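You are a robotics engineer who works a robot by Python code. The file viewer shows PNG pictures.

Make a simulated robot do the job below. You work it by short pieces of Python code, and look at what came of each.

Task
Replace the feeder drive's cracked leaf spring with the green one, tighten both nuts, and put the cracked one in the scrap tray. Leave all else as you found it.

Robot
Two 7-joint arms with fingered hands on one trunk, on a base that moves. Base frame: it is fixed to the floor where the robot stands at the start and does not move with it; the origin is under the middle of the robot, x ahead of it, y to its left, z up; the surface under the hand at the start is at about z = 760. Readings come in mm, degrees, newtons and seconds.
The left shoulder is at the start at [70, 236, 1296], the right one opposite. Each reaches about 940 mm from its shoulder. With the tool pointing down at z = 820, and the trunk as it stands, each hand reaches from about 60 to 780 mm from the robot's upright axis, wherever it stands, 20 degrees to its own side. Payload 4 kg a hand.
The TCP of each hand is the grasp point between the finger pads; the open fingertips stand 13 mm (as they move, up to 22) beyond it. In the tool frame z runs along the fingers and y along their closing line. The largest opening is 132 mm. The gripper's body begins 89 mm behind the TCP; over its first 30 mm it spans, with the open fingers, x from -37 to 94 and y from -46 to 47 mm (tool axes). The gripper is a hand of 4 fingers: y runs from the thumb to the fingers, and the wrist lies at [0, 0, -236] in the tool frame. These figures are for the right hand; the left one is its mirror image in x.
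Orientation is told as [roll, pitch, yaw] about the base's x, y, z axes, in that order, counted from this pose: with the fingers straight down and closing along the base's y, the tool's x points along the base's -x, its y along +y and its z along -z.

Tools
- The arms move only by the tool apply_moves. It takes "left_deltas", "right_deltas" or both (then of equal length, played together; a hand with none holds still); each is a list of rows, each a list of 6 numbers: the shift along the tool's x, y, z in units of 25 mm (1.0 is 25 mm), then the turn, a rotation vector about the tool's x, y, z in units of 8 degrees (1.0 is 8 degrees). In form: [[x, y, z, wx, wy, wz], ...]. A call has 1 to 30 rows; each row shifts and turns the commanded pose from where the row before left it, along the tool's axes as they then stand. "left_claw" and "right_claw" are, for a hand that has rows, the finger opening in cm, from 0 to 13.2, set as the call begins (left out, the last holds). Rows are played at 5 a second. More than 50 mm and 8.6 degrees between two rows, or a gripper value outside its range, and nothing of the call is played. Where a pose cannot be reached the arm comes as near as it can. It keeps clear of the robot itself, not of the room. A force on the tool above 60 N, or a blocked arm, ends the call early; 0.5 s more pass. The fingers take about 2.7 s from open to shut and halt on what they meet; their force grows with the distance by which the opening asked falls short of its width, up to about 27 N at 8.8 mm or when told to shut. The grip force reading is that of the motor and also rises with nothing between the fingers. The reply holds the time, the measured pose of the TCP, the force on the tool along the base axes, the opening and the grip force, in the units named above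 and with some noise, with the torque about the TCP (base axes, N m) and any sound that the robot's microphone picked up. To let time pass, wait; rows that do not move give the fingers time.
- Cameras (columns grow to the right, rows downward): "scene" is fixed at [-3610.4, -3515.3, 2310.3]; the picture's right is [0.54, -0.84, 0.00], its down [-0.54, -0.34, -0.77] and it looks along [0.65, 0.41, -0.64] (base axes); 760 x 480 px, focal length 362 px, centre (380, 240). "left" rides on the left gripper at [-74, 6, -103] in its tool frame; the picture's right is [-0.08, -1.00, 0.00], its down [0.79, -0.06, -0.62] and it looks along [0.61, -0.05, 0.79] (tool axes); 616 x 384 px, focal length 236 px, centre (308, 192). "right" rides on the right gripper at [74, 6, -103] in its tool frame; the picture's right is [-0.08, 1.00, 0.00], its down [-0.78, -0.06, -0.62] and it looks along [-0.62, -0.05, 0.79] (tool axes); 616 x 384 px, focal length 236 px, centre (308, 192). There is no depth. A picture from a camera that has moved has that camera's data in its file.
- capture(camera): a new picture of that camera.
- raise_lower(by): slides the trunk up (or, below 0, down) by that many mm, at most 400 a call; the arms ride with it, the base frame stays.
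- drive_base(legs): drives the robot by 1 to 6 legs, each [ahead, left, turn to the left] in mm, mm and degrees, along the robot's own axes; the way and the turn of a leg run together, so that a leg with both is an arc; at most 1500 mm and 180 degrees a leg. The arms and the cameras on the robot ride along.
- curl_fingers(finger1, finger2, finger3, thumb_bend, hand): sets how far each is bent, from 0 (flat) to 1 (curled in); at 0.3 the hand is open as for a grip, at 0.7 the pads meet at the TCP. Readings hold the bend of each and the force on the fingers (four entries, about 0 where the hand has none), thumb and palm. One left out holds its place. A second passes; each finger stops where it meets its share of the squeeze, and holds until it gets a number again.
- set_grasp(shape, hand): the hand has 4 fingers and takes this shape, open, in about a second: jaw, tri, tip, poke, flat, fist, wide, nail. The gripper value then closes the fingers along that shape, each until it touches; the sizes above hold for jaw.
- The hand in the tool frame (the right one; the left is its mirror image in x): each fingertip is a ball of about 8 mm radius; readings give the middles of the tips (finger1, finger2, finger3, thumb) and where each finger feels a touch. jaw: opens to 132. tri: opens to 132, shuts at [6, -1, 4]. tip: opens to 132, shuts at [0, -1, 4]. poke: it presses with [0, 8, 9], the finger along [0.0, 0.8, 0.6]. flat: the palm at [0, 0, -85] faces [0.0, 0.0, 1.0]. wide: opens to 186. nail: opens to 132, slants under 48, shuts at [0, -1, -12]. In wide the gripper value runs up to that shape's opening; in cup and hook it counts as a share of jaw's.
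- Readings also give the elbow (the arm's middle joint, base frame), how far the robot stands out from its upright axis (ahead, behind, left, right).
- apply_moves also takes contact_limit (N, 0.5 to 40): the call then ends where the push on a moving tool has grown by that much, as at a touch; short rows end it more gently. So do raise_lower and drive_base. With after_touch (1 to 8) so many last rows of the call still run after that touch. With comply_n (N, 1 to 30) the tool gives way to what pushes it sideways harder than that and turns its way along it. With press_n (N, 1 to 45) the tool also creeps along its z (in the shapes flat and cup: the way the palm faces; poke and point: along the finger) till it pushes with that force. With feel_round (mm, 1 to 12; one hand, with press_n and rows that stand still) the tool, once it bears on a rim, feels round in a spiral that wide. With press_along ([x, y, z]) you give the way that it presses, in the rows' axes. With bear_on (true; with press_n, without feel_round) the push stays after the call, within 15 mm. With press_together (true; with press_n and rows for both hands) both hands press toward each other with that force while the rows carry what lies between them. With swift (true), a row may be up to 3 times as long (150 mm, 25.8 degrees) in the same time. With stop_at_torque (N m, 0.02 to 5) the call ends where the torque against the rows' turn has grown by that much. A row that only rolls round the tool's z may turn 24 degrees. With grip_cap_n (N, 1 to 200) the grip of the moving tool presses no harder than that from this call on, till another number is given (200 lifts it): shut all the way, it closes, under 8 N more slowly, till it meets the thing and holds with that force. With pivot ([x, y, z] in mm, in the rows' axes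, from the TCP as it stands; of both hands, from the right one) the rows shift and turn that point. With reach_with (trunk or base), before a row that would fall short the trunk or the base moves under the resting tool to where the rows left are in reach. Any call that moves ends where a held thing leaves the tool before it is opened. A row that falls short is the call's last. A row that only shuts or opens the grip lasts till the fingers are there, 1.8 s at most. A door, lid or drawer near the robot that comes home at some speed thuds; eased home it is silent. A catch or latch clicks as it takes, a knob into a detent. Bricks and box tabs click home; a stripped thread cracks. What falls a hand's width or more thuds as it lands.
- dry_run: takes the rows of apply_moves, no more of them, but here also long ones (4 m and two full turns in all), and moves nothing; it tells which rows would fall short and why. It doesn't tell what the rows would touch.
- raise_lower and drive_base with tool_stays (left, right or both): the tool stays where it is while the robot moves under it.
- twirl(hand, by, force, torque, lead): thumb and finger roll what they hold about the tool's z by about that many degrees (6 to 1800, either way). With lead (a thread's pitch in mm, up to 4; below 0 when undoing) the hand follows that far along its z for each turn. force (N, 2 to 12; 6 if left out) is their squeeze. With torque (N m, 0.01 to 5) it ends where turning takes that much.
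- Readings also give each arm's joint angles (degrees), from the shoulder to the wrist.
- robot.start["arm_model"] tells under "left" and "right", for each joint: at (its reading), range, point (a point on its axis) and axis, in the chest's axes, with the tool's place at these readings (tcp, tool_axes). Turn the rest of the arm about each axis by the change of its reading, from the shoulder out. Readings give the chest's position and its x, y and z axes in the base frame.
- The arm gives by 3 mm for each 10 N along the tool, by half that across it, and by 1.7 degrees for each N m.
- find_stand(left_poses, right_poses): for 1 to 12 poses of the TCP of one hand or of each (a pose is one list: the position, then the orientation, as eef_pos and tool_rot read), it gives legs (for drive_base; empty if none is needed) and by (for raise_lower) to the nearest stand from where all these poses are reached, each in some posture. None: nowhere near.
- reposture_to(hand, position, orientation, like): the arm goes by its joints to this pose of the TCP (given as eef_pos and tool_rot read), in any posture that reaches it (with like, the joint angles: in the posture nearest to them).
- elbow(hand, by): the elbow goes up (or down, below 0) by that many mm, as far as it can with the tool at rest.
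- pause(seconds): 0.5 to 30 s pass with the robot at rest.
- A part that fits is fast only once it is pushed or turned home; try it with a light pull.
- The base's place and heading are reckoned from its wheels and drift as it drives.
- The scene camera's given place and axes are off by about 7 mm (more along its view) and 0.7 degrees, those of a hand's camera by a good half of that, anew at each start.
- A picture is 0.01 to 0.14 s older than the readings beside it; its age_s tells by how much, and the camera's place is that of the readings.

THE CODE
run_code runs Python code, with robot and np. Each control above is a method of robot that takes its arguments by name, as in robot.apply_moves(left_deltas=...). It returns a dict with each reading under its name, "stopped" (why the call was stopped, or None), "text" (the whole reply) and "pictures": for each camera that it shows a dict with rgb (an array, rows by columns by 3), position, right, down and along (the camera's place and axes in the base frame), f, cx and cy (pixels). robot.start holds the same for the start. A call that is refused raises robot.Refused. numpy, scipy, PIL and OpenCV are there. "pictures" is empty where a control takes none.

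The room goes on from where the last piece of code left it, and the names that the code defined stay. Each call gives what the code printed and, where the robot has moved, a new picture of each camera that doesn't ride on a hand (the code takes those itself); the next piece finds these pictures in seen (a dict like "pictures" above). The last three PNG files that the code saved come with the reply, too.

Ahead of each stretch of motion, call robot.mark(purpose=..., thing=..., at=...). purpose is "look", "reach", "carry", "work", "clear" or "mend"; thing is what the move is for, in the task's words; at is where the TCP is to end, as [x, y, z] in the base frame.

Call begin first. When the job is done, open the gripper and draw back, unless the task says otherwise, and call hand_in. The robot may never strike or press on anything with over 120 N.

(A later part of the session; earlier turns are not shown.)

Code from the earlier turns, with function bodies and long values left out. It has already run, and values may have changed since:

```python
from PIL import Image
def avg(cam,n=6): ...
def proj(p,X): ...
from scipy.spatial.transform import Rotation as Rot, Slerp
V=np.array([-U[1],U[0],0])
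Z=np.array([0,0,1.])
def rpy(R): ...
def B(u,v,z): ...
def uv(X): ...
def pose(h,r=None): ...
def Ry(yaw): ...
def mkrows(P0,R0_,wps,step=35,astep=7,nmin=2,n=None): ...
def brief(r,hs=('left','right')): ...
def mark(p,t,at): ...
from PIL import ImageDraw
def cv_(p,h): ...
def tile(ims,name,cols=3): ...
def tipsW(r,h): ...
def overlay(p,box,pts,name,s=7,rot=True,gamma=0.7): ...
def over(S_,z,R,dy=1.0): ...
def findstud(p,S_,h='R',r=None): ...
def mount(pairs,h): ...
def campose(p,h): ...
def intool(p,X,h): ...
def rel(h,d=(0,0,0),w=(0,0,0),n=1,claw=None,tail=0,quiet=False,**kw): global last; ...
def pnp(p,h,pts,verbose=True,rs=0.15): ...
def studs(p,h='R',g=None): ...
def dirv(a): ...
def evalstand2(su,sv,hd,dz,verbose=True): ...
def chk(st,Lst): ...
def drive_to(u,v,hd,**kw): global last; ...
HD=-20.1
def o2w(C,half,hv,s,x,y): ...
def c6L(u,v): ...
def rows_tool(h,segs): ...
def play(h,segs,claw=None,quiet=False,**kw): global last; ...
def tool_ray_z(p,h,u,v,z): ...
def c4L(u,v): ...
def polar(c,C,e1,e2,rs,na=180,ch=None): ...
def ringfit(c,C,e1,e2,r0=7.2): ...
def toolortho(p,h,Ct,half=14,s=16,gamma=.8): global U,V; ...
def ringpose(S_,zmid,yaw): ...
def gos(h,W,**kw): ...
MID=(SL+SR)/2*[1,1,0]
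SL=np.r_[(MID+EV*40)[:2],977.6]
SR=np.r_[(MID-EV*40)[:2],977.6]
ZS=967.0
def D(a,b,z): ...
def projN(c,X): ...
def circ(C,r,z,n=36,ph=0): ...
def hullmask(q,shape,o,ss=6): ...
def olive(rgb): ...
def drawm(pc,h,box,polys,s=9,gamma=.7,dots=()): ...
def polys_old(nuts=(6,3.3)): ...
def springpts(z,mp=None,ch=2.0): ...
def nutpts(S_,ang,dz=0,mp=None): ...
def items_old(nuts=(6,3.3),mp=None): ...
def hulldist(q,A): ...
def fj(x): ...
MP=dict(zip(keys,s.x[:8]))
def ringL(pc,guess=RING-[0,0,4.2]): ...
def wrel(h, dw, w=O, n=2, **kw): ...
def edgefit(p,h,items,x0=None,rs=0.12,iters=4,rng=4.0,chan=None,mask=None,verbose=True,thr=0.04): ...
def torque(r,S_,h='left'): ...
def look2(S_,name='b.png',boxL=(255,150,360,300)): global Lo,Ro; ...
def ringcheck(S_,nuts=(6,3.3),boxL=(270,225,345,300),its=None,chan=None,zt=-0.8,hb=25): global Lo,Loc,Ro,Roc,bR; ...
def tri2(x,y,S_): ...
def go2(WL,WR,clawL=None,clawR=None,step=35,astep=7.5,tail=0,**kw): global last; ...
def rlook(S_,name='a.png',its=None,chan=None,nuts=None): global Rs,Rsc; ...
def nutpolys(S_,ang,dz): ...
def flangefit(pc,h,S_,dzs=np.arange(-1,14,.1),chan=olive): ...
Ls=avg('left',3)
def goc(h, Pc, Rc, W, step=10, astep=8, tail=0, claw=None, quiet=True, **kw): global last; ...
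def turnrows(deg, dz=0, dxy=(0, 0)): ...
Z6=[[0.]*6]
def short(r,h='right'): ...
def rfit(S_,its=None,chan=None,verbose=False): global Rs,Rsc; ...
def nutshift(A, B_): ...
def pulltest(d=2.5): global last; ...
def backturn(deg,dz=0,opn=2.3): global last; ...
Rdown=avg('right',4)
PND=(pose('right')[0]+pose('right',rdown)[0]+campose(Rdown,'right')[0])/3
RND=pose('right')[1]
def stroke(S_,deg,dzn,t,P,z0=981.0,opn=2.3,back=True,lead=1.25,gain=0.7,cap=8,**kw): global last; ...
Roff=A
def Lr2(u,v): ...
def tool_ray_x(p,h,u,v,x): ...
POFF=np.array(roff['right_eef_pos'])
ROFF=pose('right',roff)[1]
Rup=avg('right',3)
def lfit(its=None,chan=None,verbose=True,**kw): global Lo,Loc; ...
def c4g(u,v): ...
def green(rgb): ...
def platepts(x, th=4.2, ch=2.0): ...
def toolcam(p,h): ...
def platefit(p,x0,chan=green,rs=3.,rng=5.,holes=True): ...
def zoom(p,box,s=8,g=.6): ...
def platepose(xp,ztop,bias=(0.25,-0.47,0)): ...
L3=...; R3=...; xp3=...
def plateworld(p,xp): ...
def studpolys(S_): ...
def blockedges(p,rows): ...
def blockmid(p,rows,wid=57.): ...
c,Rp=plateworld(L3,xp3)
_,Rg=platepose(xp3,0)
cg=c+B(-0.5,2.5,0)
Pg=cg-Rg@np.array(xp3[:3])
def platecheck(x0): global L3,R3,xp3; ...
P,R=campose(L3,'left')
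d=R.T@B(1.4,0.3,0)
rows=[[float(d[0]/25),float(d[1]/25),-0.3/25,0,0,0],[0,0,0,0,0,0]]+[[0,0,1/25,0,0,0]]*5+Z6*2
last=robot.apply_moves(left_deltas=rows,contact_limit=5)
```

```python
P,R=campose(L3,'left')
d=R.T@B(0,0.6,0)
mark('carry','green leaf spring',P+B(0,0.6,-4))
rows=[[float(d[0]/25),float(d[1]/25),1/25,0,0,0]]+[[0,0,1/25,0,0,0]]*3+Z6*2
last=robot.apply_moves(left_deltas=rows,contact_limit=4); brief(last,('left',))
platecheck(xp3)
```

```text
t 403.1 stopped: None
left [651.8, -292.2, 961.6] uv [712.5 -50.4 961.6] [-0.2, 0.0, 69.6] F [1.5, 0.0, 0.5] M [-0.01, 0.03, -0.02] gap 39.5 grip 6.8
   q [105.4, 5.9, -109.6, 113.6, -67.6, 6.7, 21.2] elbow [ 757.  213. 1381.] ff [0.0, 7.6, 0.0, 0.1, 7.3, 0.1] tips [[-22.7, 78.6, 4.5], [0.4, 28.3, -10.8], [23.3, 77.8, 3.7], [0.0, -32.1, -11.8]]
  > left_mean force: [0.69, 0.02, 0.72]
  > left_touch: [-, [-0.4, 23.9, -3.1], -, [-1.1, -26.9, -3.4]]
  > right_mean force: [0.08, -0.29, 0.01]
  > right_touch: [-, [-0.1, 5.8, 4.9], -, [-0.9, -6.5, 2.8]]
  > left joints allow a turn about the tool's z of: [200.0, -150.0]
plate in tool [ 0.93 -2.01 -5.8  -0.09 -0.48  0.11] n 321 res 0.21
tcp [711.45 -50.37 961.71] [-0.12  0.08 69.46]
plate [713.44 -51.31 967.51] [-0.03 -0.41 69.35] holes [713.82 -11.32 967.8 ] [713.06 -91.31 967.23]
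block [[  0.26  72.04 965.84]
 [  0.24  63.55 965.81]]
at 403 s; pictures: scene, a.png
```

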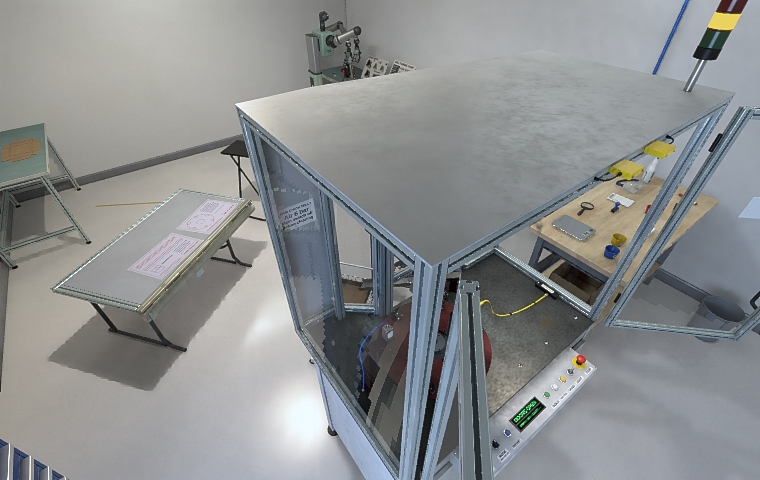

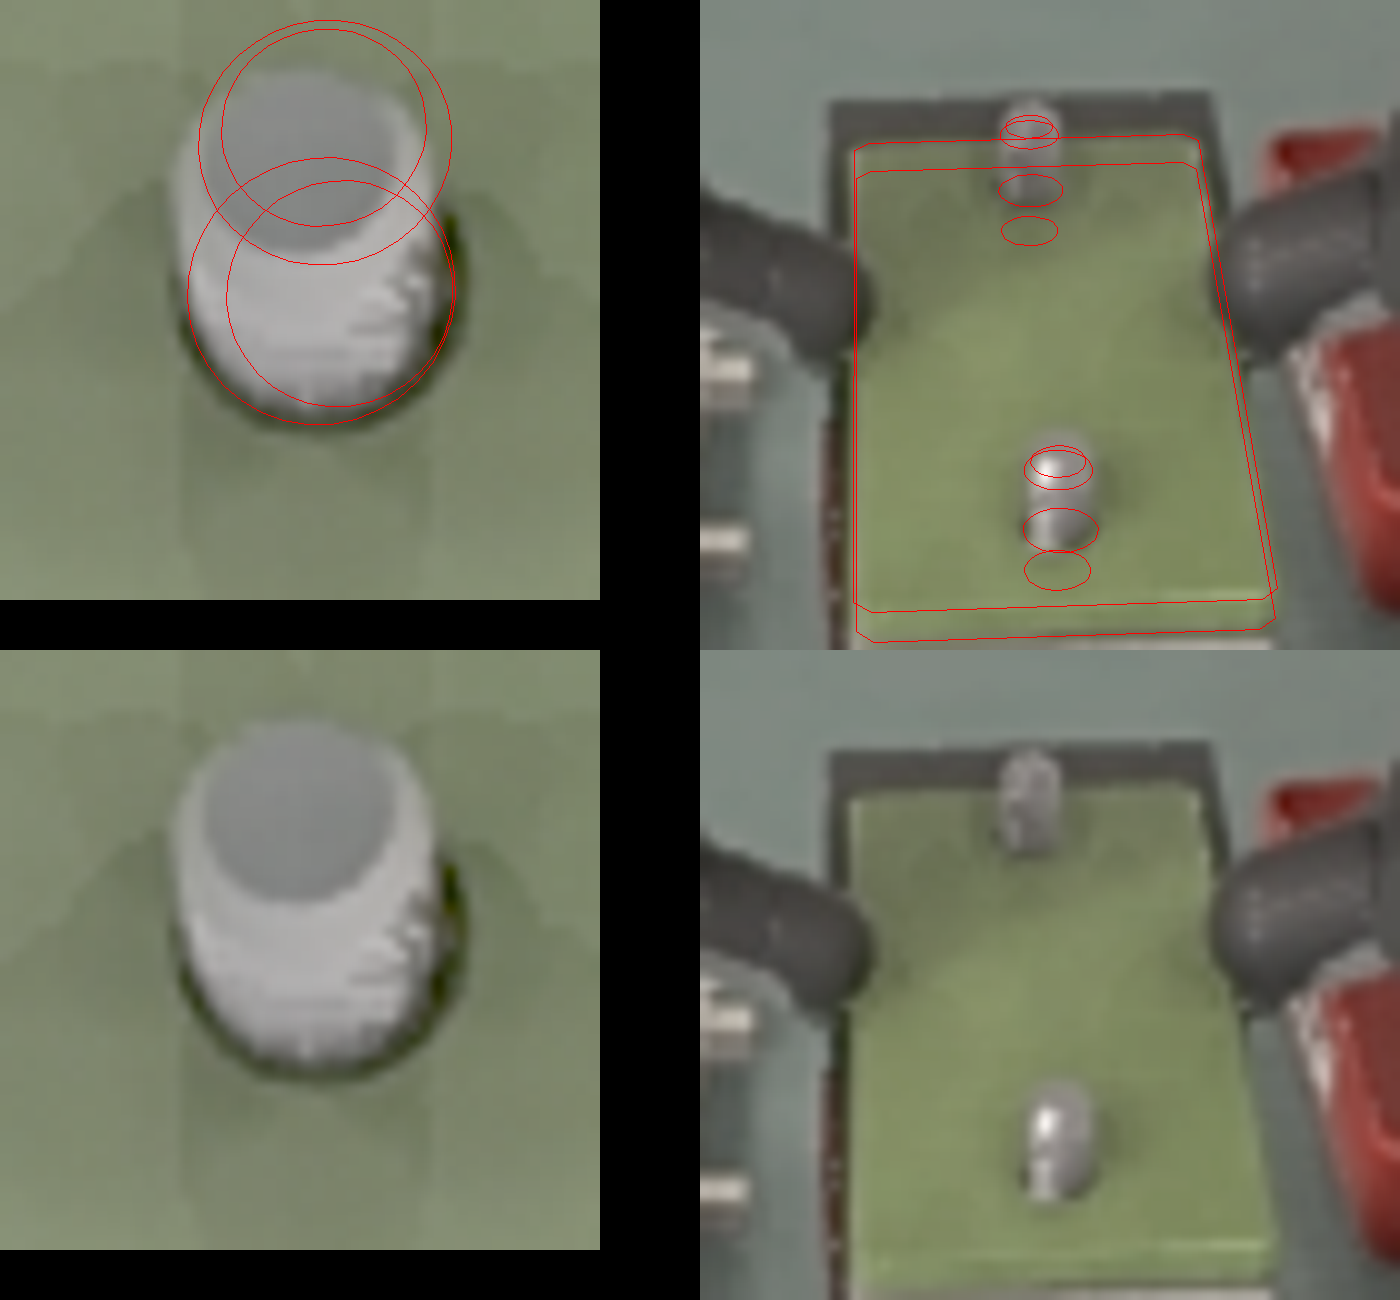

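```python
Lgseat,Rgseat=L3,R3
P_,R_=campose(Ls,'left'); print('Ls',uv(P_),rpy(R_)-[0,0,HD])
print('POFF',uv(POFF),rpy(ROFF)-[0,0,HD]); print('PND',uv(PND),rpy(RND)-[0,0,HD])
for n in ('Roff','Rup','Rdown'):
    P_,R_=campose(globals()[n],'right'); print(n,uv(P_),rpy(R_)-[0,0,HD])
tile([Image.fromarray(q['rgb']) for q in (Ls,Roff,Rup,R3)],'a.png',2)
tile([zoom(q,(265,135,345,215),8,.5).rotate(180) for q in (Roff,Rup,R3,Rdown)],'b.png',2)
```

```text
Ls [ 723.13  214.47 1013.1 ] [-0.09 -0.01 90.02]
POFF [712.87 -91.81 987.1 ] [  -0.1   -0.1 -116.8]
PND [597.59 -40.4  776.26] [ 0.1  0.2 64.2]
Roff [711.97 -90.99 988.71] [  -0.14   -0.23 -116.71]
Rup [ 712.4   -89.61 1006.3 ] [  -0.06   -0.15 -116.86]
Rdown [598.75 -41.48 776.89] [ 0.15  0.15 64.14]
at 403 s; pictures: a.png, b.png
```

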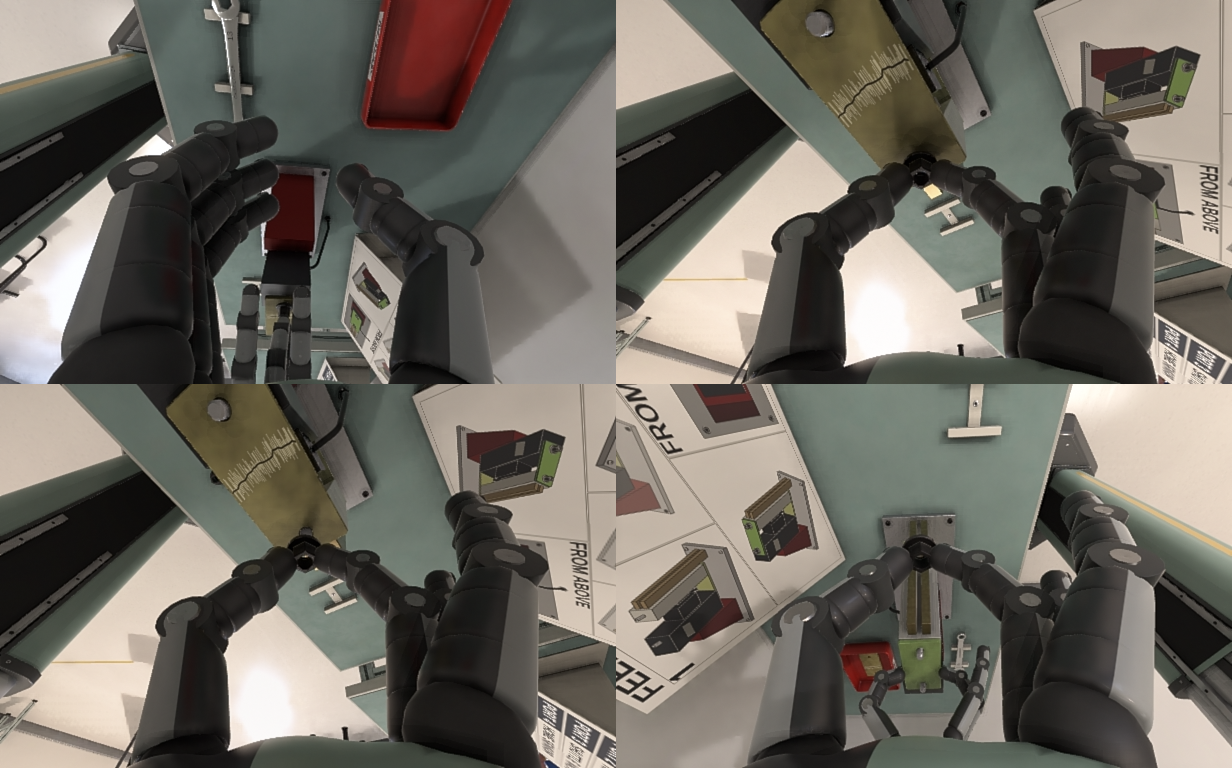

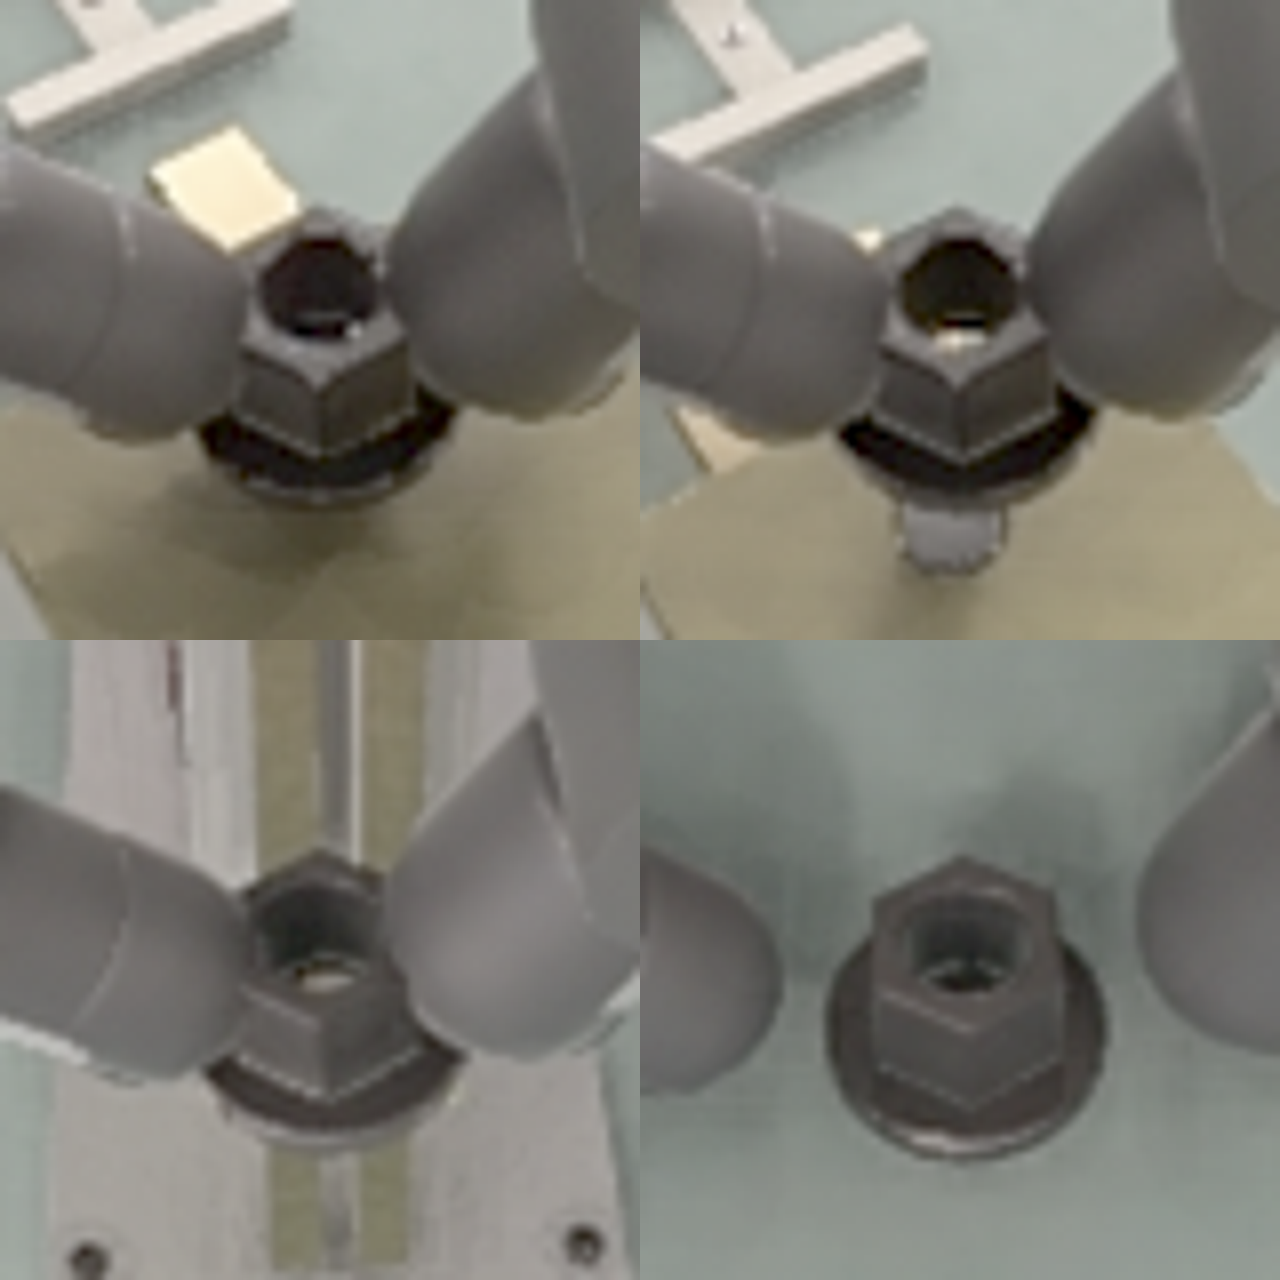

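```python
def go2h(WL,WR,clawL=None,clawR=None,step=35,astep=7.5,tail=0,head=0,dry=False,**kw):
    global last
    PL,RL=pose('left'); PR,RR=pose('right')
    n=max(len(mkrows(PL,RL,WL,step,astep)),len(mkrows(PR,RR,WR,step,astep)))
    for k in range(5):
        a=mkrows(PL,RL,WL,step,astep,n=n-head); b=mkrows(PR,RR,WR,step,astep,n=n)
        if len(a)+head==len(b): break
        n=max(len(a)+head,len(b))
    a=Z6*head+a+Z6*tail; b+=Z6*tail
    t=robot.dry_run(left_deltas=a[:30],right_deltas=b[:30])['text']
    if dry or 'every row is in reach' not in t or len(a)>30 or 'short' in t: print('NOT RUN',len(a),t); return None
    ar=dict(left_deltas=a,right_deltas=b)
    if clawL is not None: ar['left_claw']=float(clawL)
    if clawR is not None: ar['right_claw']=float(clawR)
    last=robot.apply_moves(**ar,**kw); brief(last); return last
PL,RL=pose('left')
WL=[(PL+Z*20,RL),(PL+Z*45+V*20,RL),(B(718,80,1013),Ry(90)),(B(723,214,1013),Ry(90))]
R243=Ry(243.2); PT=SR-R243@np.array([-0.6,-1.5,0]); PT[2]=1005
WR=[(B(704,-240,1030),Ry(135)),(B(709,-170,1026),Ry(190)),(PT+Z*9-V*12,Ry(232)),(PT,R243)]
mark('carry','right nut',PT)
r=go2h(WL,WR,clawL=7.0,head=3,tail=2,astep=8)
if r is not None:
    Rs=avg('right',4); Ls=avg('left',3)
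    print(nutshift(Rup,Rs))
    tile([Image.fromarray(q['rgb']) for q in (Ls,Rs)],'a.png',2)
    tile([zoom(q,(265,115,345,215),8,.5).rotate(180) for q in (Rup,Rs)],'b.png',2)
```

```text
t 409.1 stopped: None
left [753.7, -48.8, 1014.4] uv [ 724.6  213.2 1014.4] [0.2, 0.0, 70.1] F [0.2, -0.2, -0.2] M [0.0, -0.01, 0.0] gap 69.6 grip 0.0
   q [120.5, 52.6, -119.9, 136.6, -73.6, 8.9, -4.4] elbow [ 645.  473. 1404.] ff [0.0, 0.0, 0.1, 0.1, 0.0, 0.0] tips [[-22.6, 101.6, -12.4], [0.2, 43.8, 4.1], [22.1, 102.7, -12.7], [0.3, -44.0, 1.6]]
right [639.0, -333.9, 1002.7] uv [ 714.8  -94.  1002.7] [0.1, -0.2, -137.2] F [0.6, -0.1, -0.7] M [-0.01, 0.0, 0.0] gap 9.6 grip 8.2
   q [122.4, 16.7, -122.2, 125.5, -55.2, 13.4, -143.8] elbow [ 659. -333. 1467.] ff [0.1, 7.3, 0.0, 0.0, 7.3, 0.1] tips [[22.9, 78.1, 3.6], [0.3, 12.3, 4.7], [-22.6, 76.9, 4.6], [-0.4, -13.9, 3.2]]
  > left_mean force: [-0.03, 0.12, 0.11]
  > right_mean force: [-0.29, 0.0, -0.23]
  > right_touch: [-, [0.8, 6.7, 4.5], -, [-0.9, -7.5, 3.3]]
  > left joints allow a turn about the tool's z of: [170.0, -170.0]
  > right joints allow a turn about the tool's z of: [320.0, -30.0]
(np.float64(-0.75), np.float64(0.0), 0.94)
at 409 s; pictures: scene, a.png, b.png
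```

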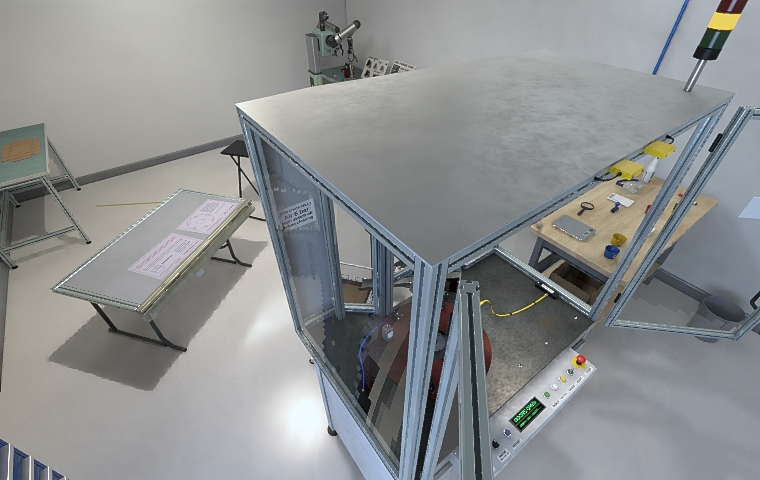

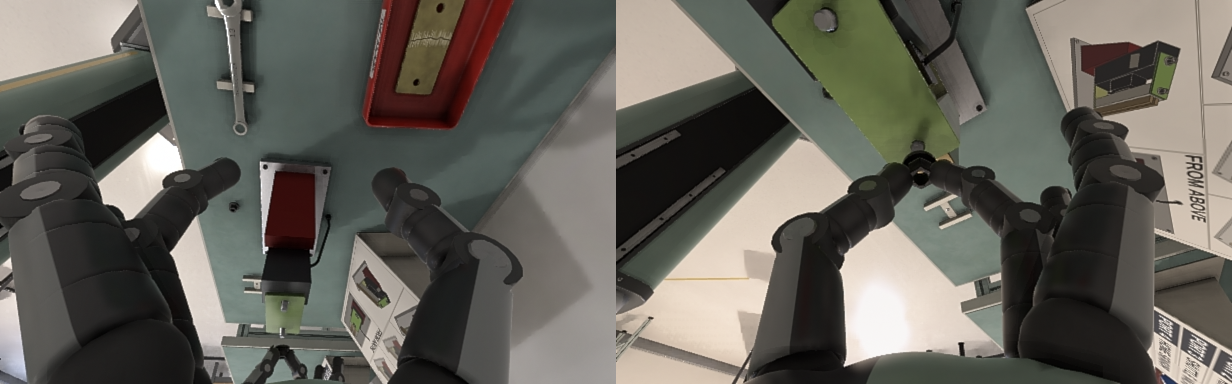

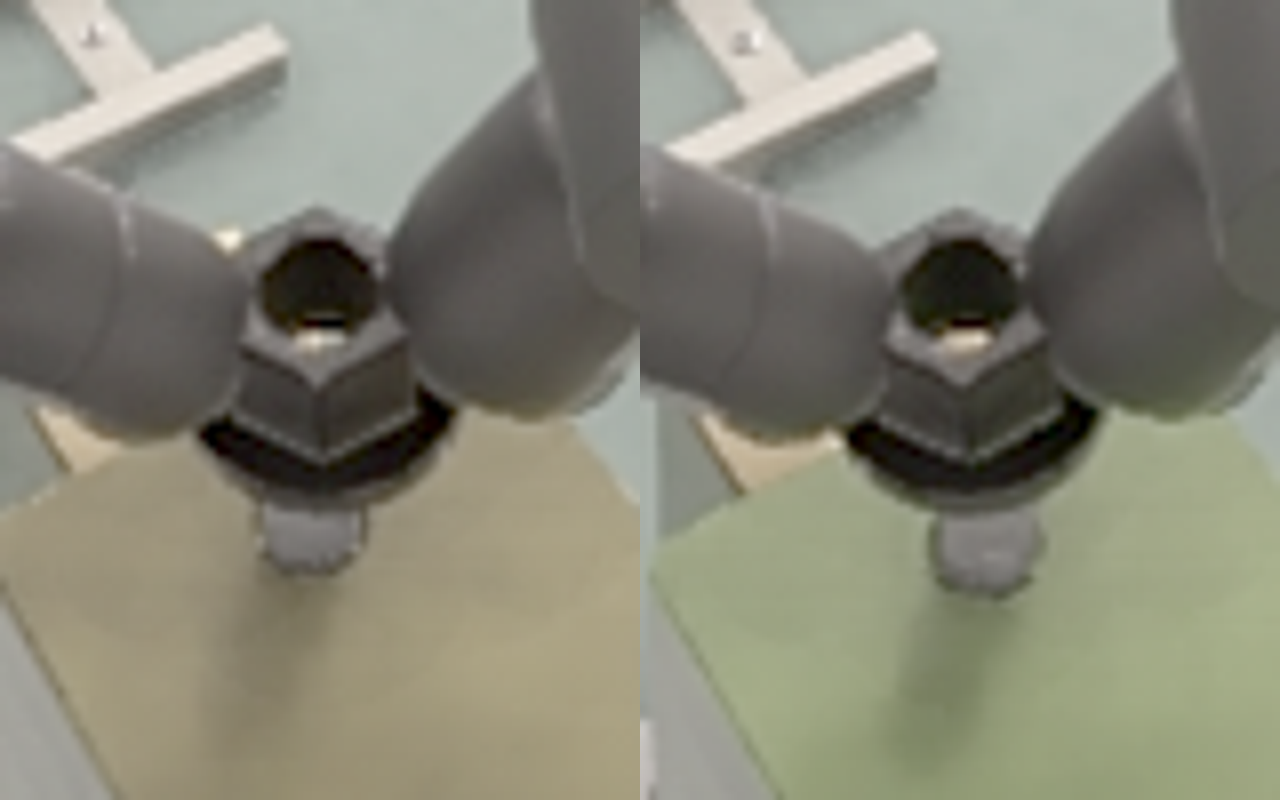

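```python
ITS=items_old((None,None))
def rreg(p,chan):
    pc,S=edgefit(p,'right',ITS,chan=chan,rs=.1); P,R=campose(pc,'right'); return pc,P,R
ims=[]
for p,ch in ((Roff,olive),(Rup,olive),(Rs,green)):
    pc,P,R=rreg(p,ch); print(uv(P),rpy(R)-[0,0,HD],'stud in tool',R.T@(SR-P))
    pl=[springpts(ZS)]+studpolys(SL)[:2]+[circ(SL,4,967)]+studpolys(SR)[:2]+[circ(SR,4,967)]
    if p is not Roff: ims+=[drawm(pc,'right',(275,125,335,185),pl,11,gamma=.5),drawm(pc,'right',(180,0,240,60),pl,11,gamma=.5)]
Rsc=pc
tile(ims,'a.png',2)
```

```text
shift [-0.33 -0.87  0.57 -0.01  0.01  0.  ] n 7 medres 0.16
[711.96 -91.94 989.29] [  -0.13   -0.24 -116.71] stud in tool [-0.56  1.09 11.69]
shift [ 1.71 -1.84 -0.69 -0.03 -0.02  0.  ] n 263 medres 0.19
[ 714.69  -90.81 1005.62] [  -0.03   -0.16 -116.86] stud in tool [-2.78 -0.85 28.03]
shift [ 0.92 -1.45 -0.54 -0.05 -0.   -0.09] n 264 medres 0.19
[ 715.78  -94.4  1004.42] [   0.11   -0.29 -117.24] stud in tool [-0.03 -3.51 26.82]
at 409 s; pictures: a.png
```

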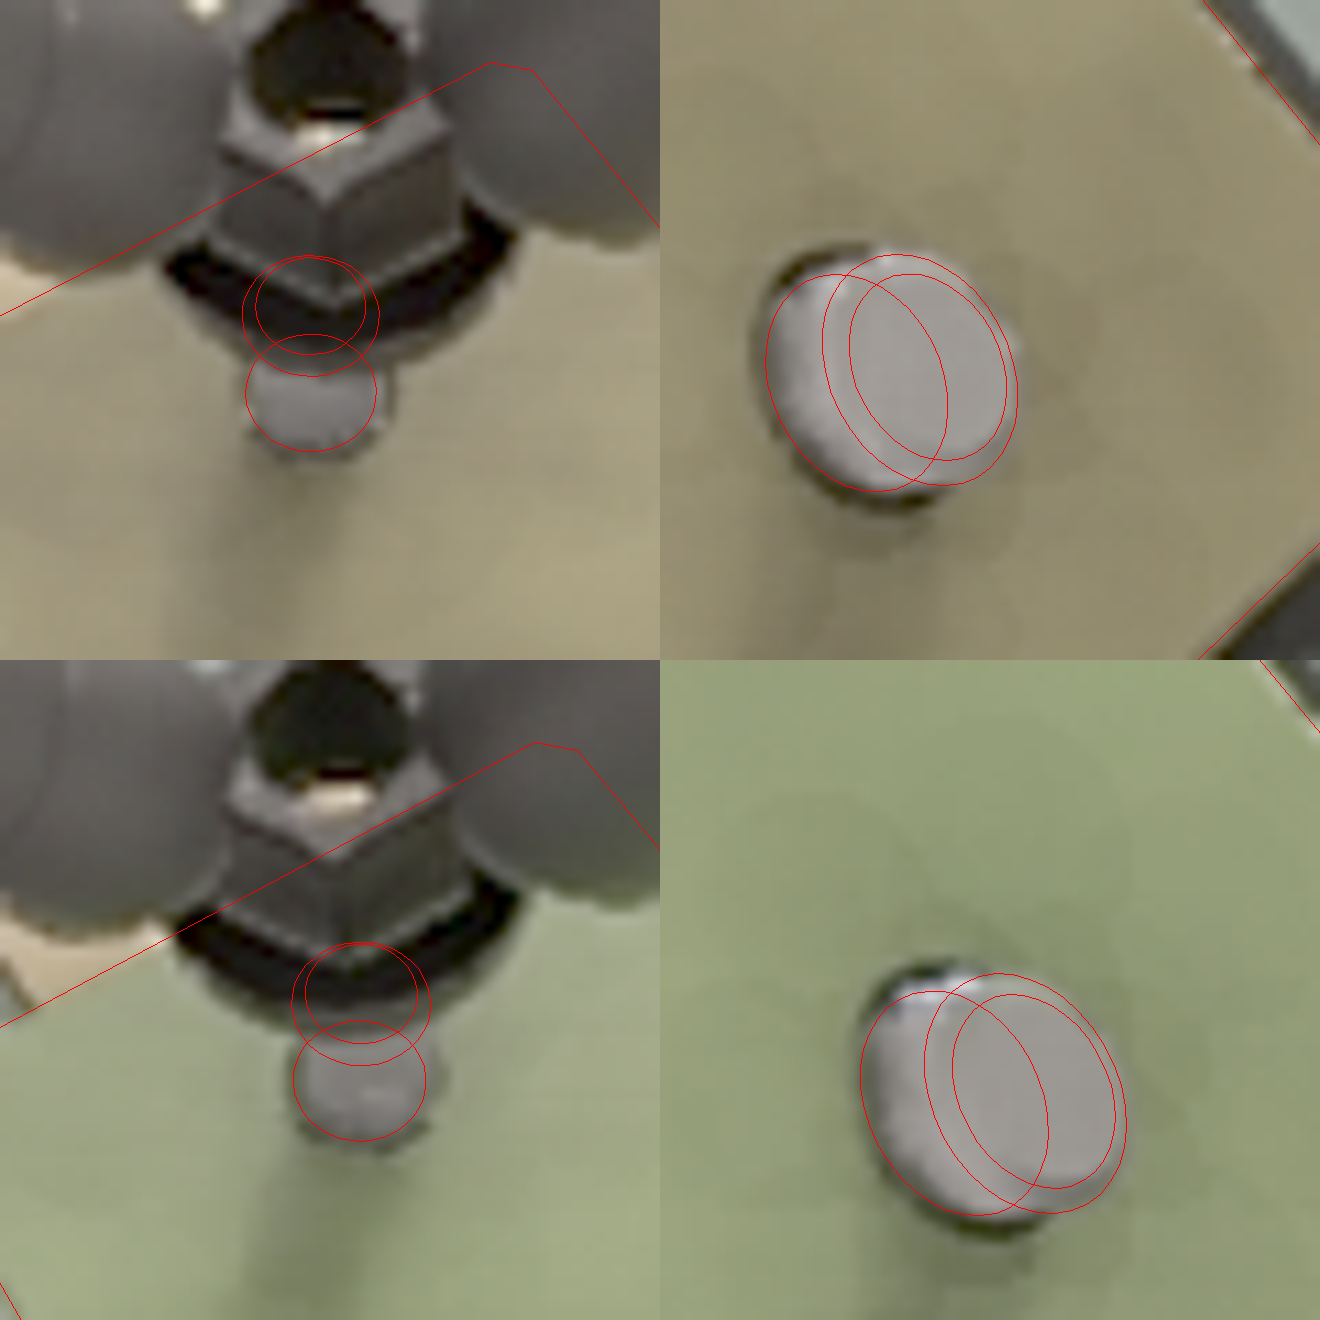

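```python
pc,S=edgefit(Roff,'right',ITS,x0=np.array([1.3,-1.7,-1,0,0,0]),chan=olive,rs=.1,rng=6.); P,R=campose(pc,'right'); print(uv(P),'stud in tool',R.T@(SR-P))
def nuttool(x,ang=0):
    # x: centre of the bottom face in the tool frame, rotvec (deg)
    Rn=Rot.from_rotvec(np.radians(x[3:6])).as_matrix()
    def c(r,h,n,a=0):
        t=np.radians(a+np.arange(n)*360/n); return np.array(x[:3])+np.c_[r*np.cos(t),r*np.sin(t),-h*np.ones(n)]@Rn.T
    return [c(MP['fr'],0,36),c(MP['fr'],MP['fl'],36),c(7.5,MP['fl'],6),c(7.5,12,6),c(4.3,12,24)]
def drawt(p,box,polys,s=14,gamma=.45,h='right'):
    c=toolcam(p,h); x0,y0,x1,y1=box; im=zoom(p,box,s,gamma); d=ImageDraw.Draw(im)
    for pts in polys:
        q=(projN(c,pts)-[x0,y0])*s; d.line([tuple(a) for a in np.r_[q,q[:1]]],fill=(255,0,0))
    return im.rotate(180)
t=R.T@(SR-P); xn=[t[0],t[1],13.5,0,0,0]
tile([drawt(q,(280,145,330,195),nuttool(xn)) for q in (Roff,Rs)]+[zoom(q,(280,145,330,195),14,.45).rotate(180) for q in (Roff,Rs)],'a.png',2)
```

```text
shift [ 1.95 -2.36 -0.6  -0.05 -0.02 -0.03] n 270 medres 0.16
[714.64 -92.59 988.13] stud in tool [-1.2  -1.61 10.54]
at 409 s; pictures: a.png
```

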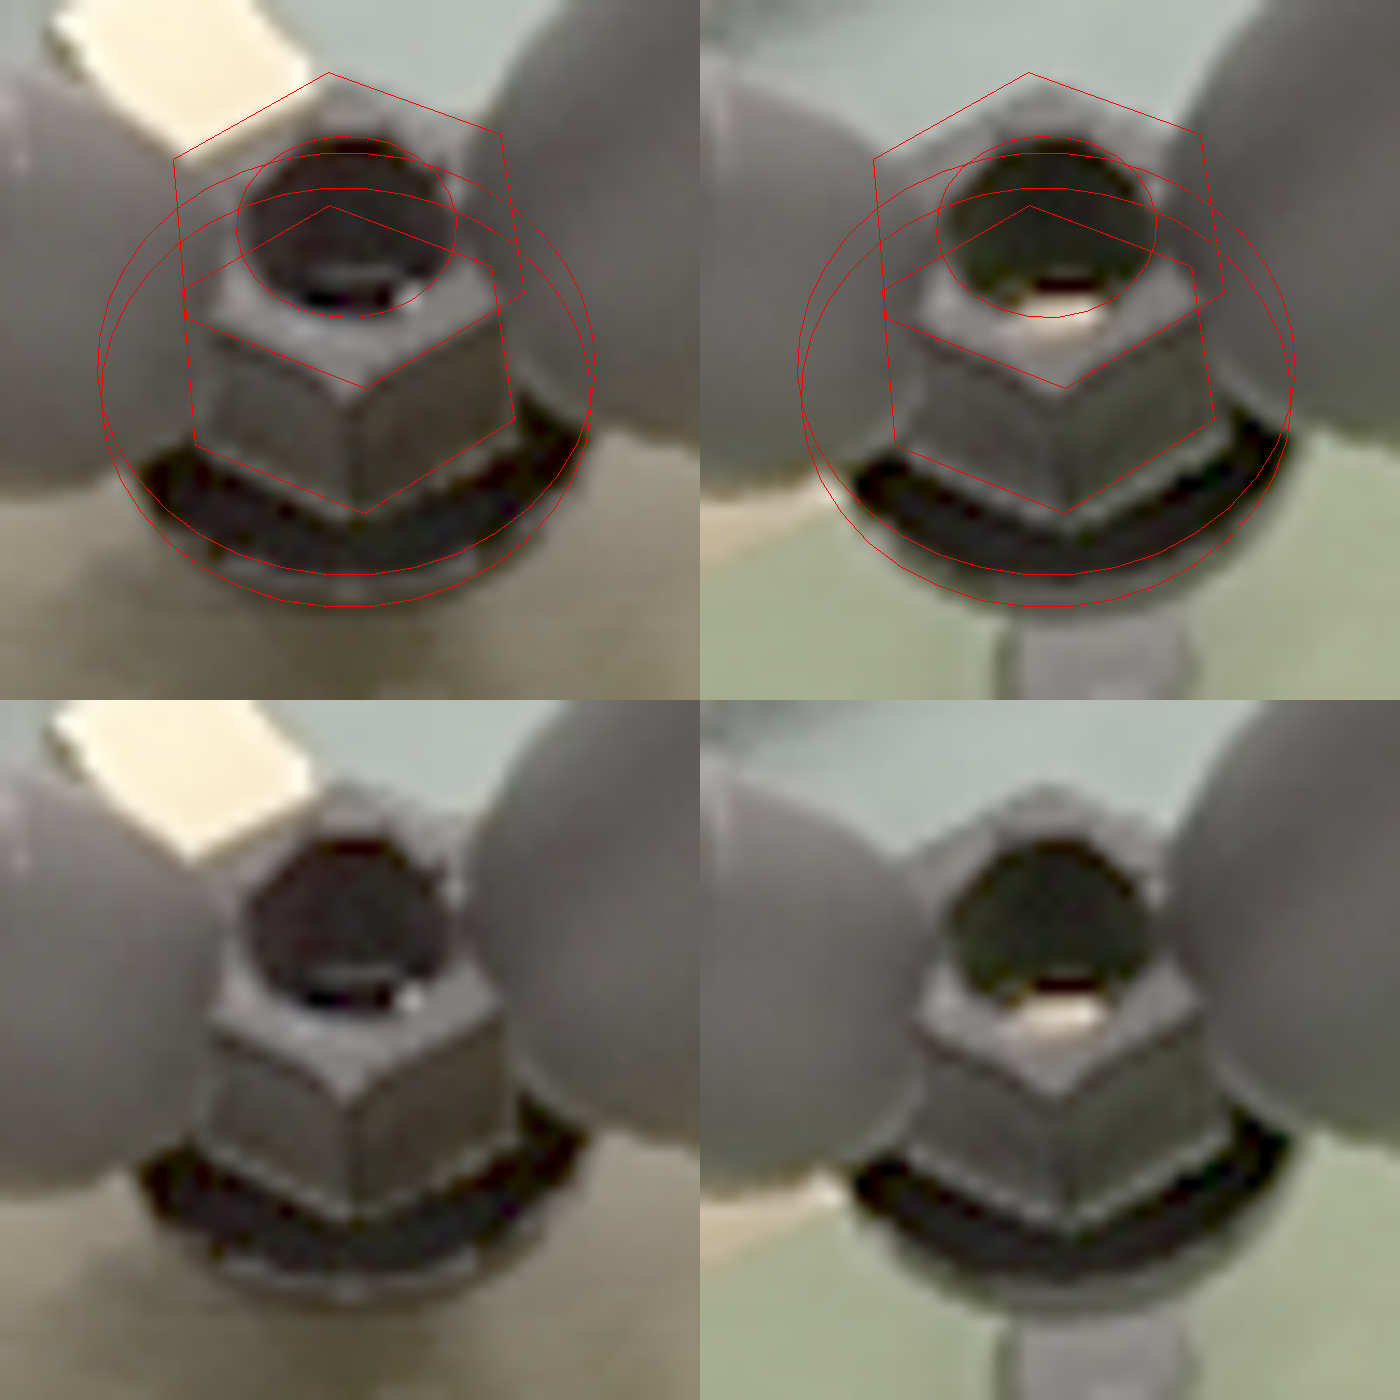

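```python
NB=np.array([-0.8,-2.2,13.5])
P,R=campose(Rsc,'right'); t=R.T@(SR-P); d=np.array([t[0]+.1-NB[0],t[1]-.15-NB[1],t[2]-NB[2]-2.0])
mark('carry','right nut',P+R@d)
last=robot.apply_moves(right_deltas=[[float(x) for x in np.r_[d*f/25,0,0,0]] for f in (.35,.4,.25)]+Z6*2); short(last)
def nutlook(S_,its=None,name='a.png'):
    global Rs,Rsc,Ls
    Rs=avg('right',4); Ls=avg('left',3)
    Rsc,S=edgefit(Rs,'right',its or ITS,chan=green,rs=.1,rng=6.)
    P,R=campose(Rsc,'right'); t=R.T@(S_-P); print('tcp',uv(P),'yaw',(rpy(R)[2]-HD).round(1),'stud in tool',t)
    a=proj(cv_(Ls,'L'),S_).astype(int)
    tile([drawt(Rs,(275,135,335,195),nuttool(np.r_[NB,0,0,0]),11),zoom(Rs,(275,135,335,195),11,.45).rotate(180),zoom(Ls,(a[0]-22,a[1]-20,a[0]+22,a[1]+24),15,.5).rotate(180)],name,2)
    return P,R,t
P,R,t=nutlook(SR)
```

```text
t 410.2 None uv [713.4 -90.9 992.5] yaw 242.9 F [-0.1, -0.5, -0.2] Mz 0.01 gap 9.6 ff 7.3 7.2 j7 -143.7 [None, [0.2, 5.8, 5.1], None, [-1.2, -6.7, 3.8]]
shift [ 1.66 -2.65 -0.4  -0.06 -0.01 -0.08] n 276 medres 0.18
tcp [715.08 -92.62 993.53] yaw -117.2 stud in tool [-1.37 -2.09 15.93]
at 410 s; pictures: scene, a.png
```

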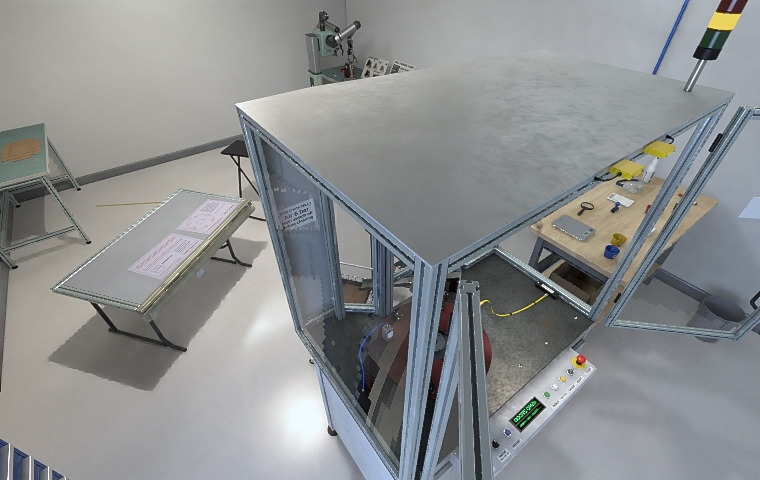

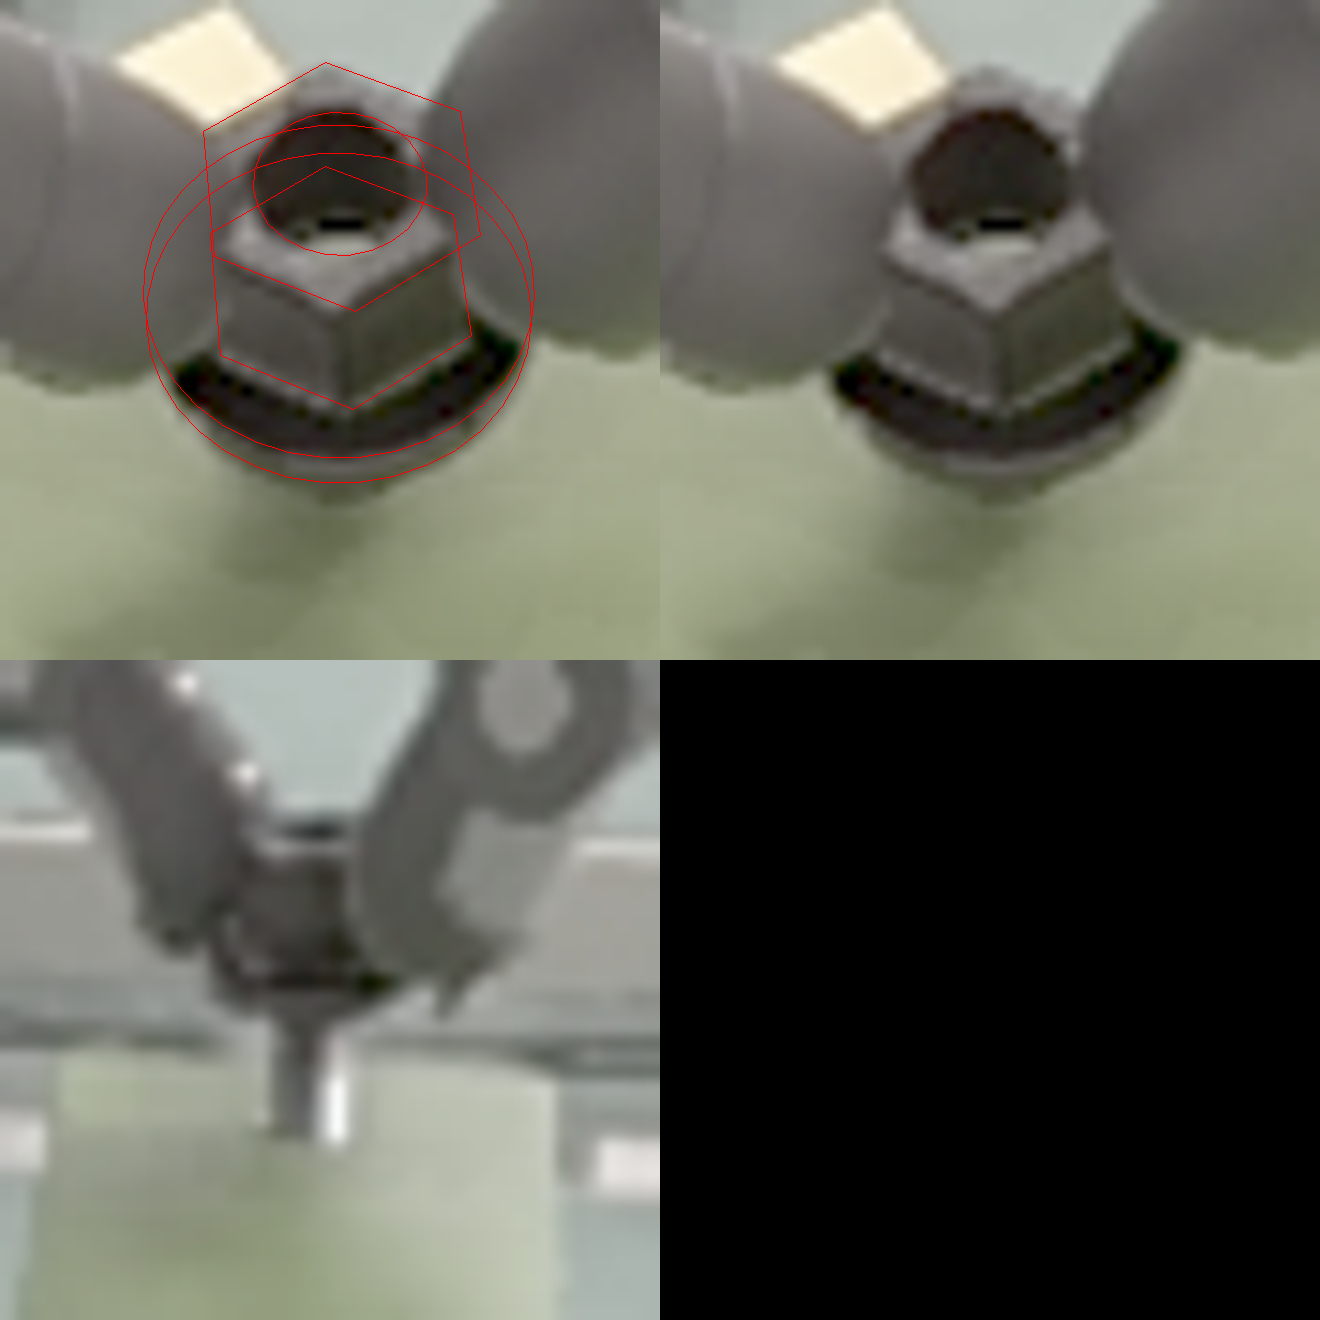

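```python
mark('carry','right nut',P-Z*7)
rows=[[-0.4/25,0,1/25,0,0,0],[0,0,1/25,0,0,0]]+[[0,0,0.8/25,0,0,0]]*8+Z6*2
last=robot.apply_moves(right_deltas=rows,contact_limit=3); short(last); print([l for l in last['text'].split('\n') if 'sound' in l or 'mean' in l])
P,R,t=nutlook(SR)
```

```text
t 413.0 stopped in row 11 (right hand): the force on the tool changed by as much as was asked; the commanded pose now lies on the row's line, as far along as the tool got uv [713.9 -93.1 986.3] yaw 243.3 F [-2.3, 0.2, 1.3] Mz 0.01 gap 10.9 ff 6.6 8.5 j7 -144.4 [None, [-0.2, 6.0, 7.1], None, [-0.6, -8.1, 2.7]]
[]
shift [ 1.48 -0.84  0.58 -0.03 -0.   -0.06] n 281 medres 0.18
tcp [715.05 -93.17 987.12] yaw -116.8 stud in tool [-0.85 -2.27  9.52]
at 413 s; pictures: scene, a.png
```

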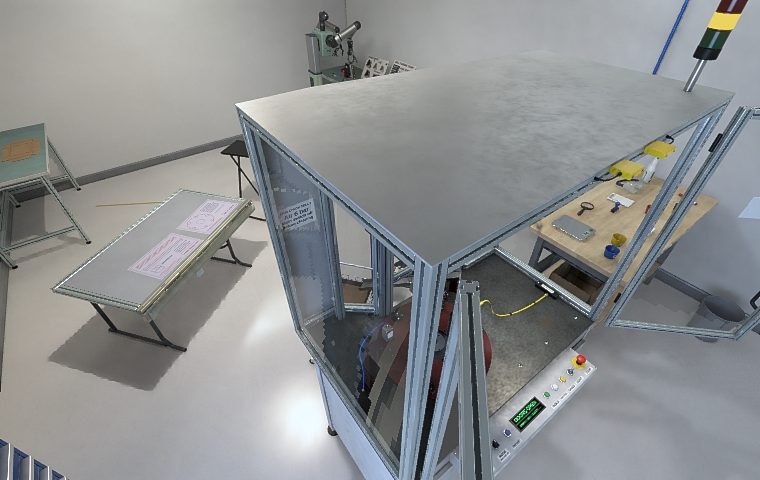

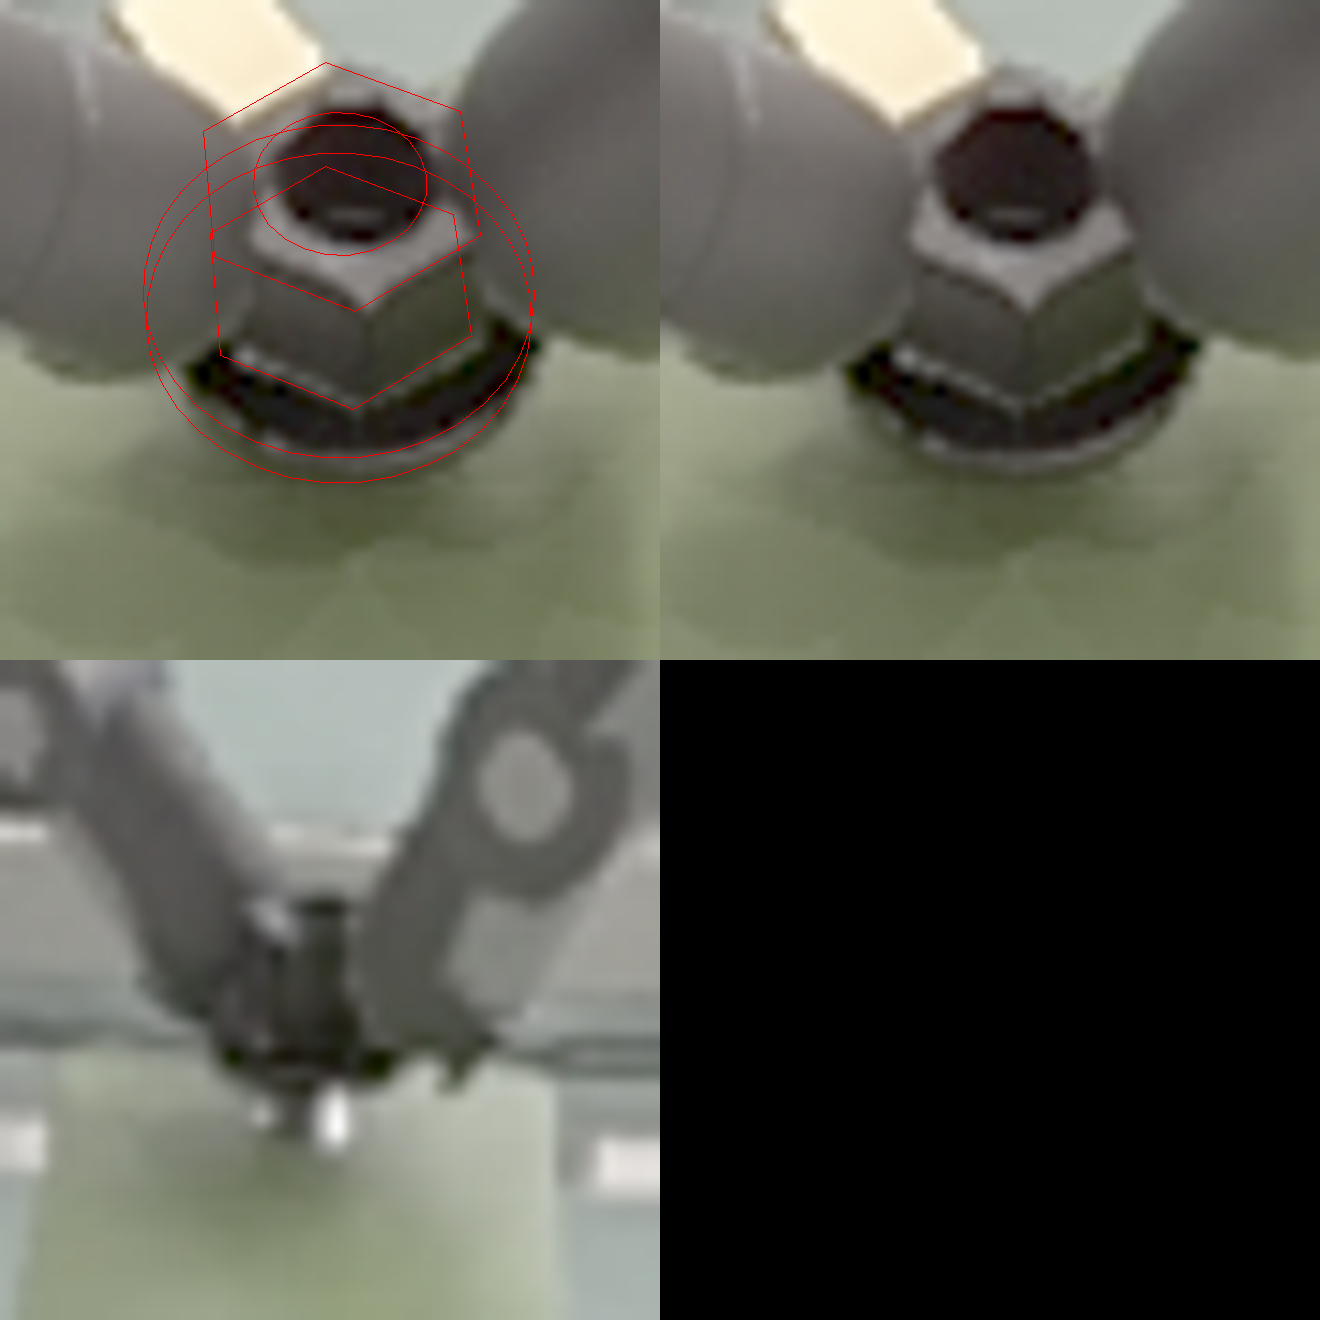

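```python
mark('work','right nut',P)
rows=[[-0.2/25,-1.1/25,0.3/25,0,0,0]]+turnrows(180,0.9)+Z6*2
last=robot.apply_moves(right_deltas=rows); short(last); print([l for l in last['text'].split('\n') if 'sound' in l or 'mean' in l])
P,R,t=nutlook(SR); print(flangefit(Rsc,'right',SR,chan=green))
```

```text
t 415.5 None uv [713.3 -92.4 985.6] yaw 63.2 F [-3.6, 2.3, 2.6] Mz 0.02 gap 10.7 ff 10.3 5.1 j7 32.7 [None, [-0.2, 8.6, 8.1], None, [-0.2, -6.0, 2.7]]
['left_mean force: [0.18, 0.11, 0.3]', 'right_mean force: [-2.11, 2.67, 2.43]']
shift [-2.4   0.55  0.4   0.02  0.02 -0.01] n 175 medres 0.11
tcp [710.85 -93.05 986.25] yaw 63.1 stud in tool [-0.92 -1.58  8.64]
(np.float64(6.099999999999999), np.float64(0.2608731103937771))
at 416 s; pictures: scene, a.png
```

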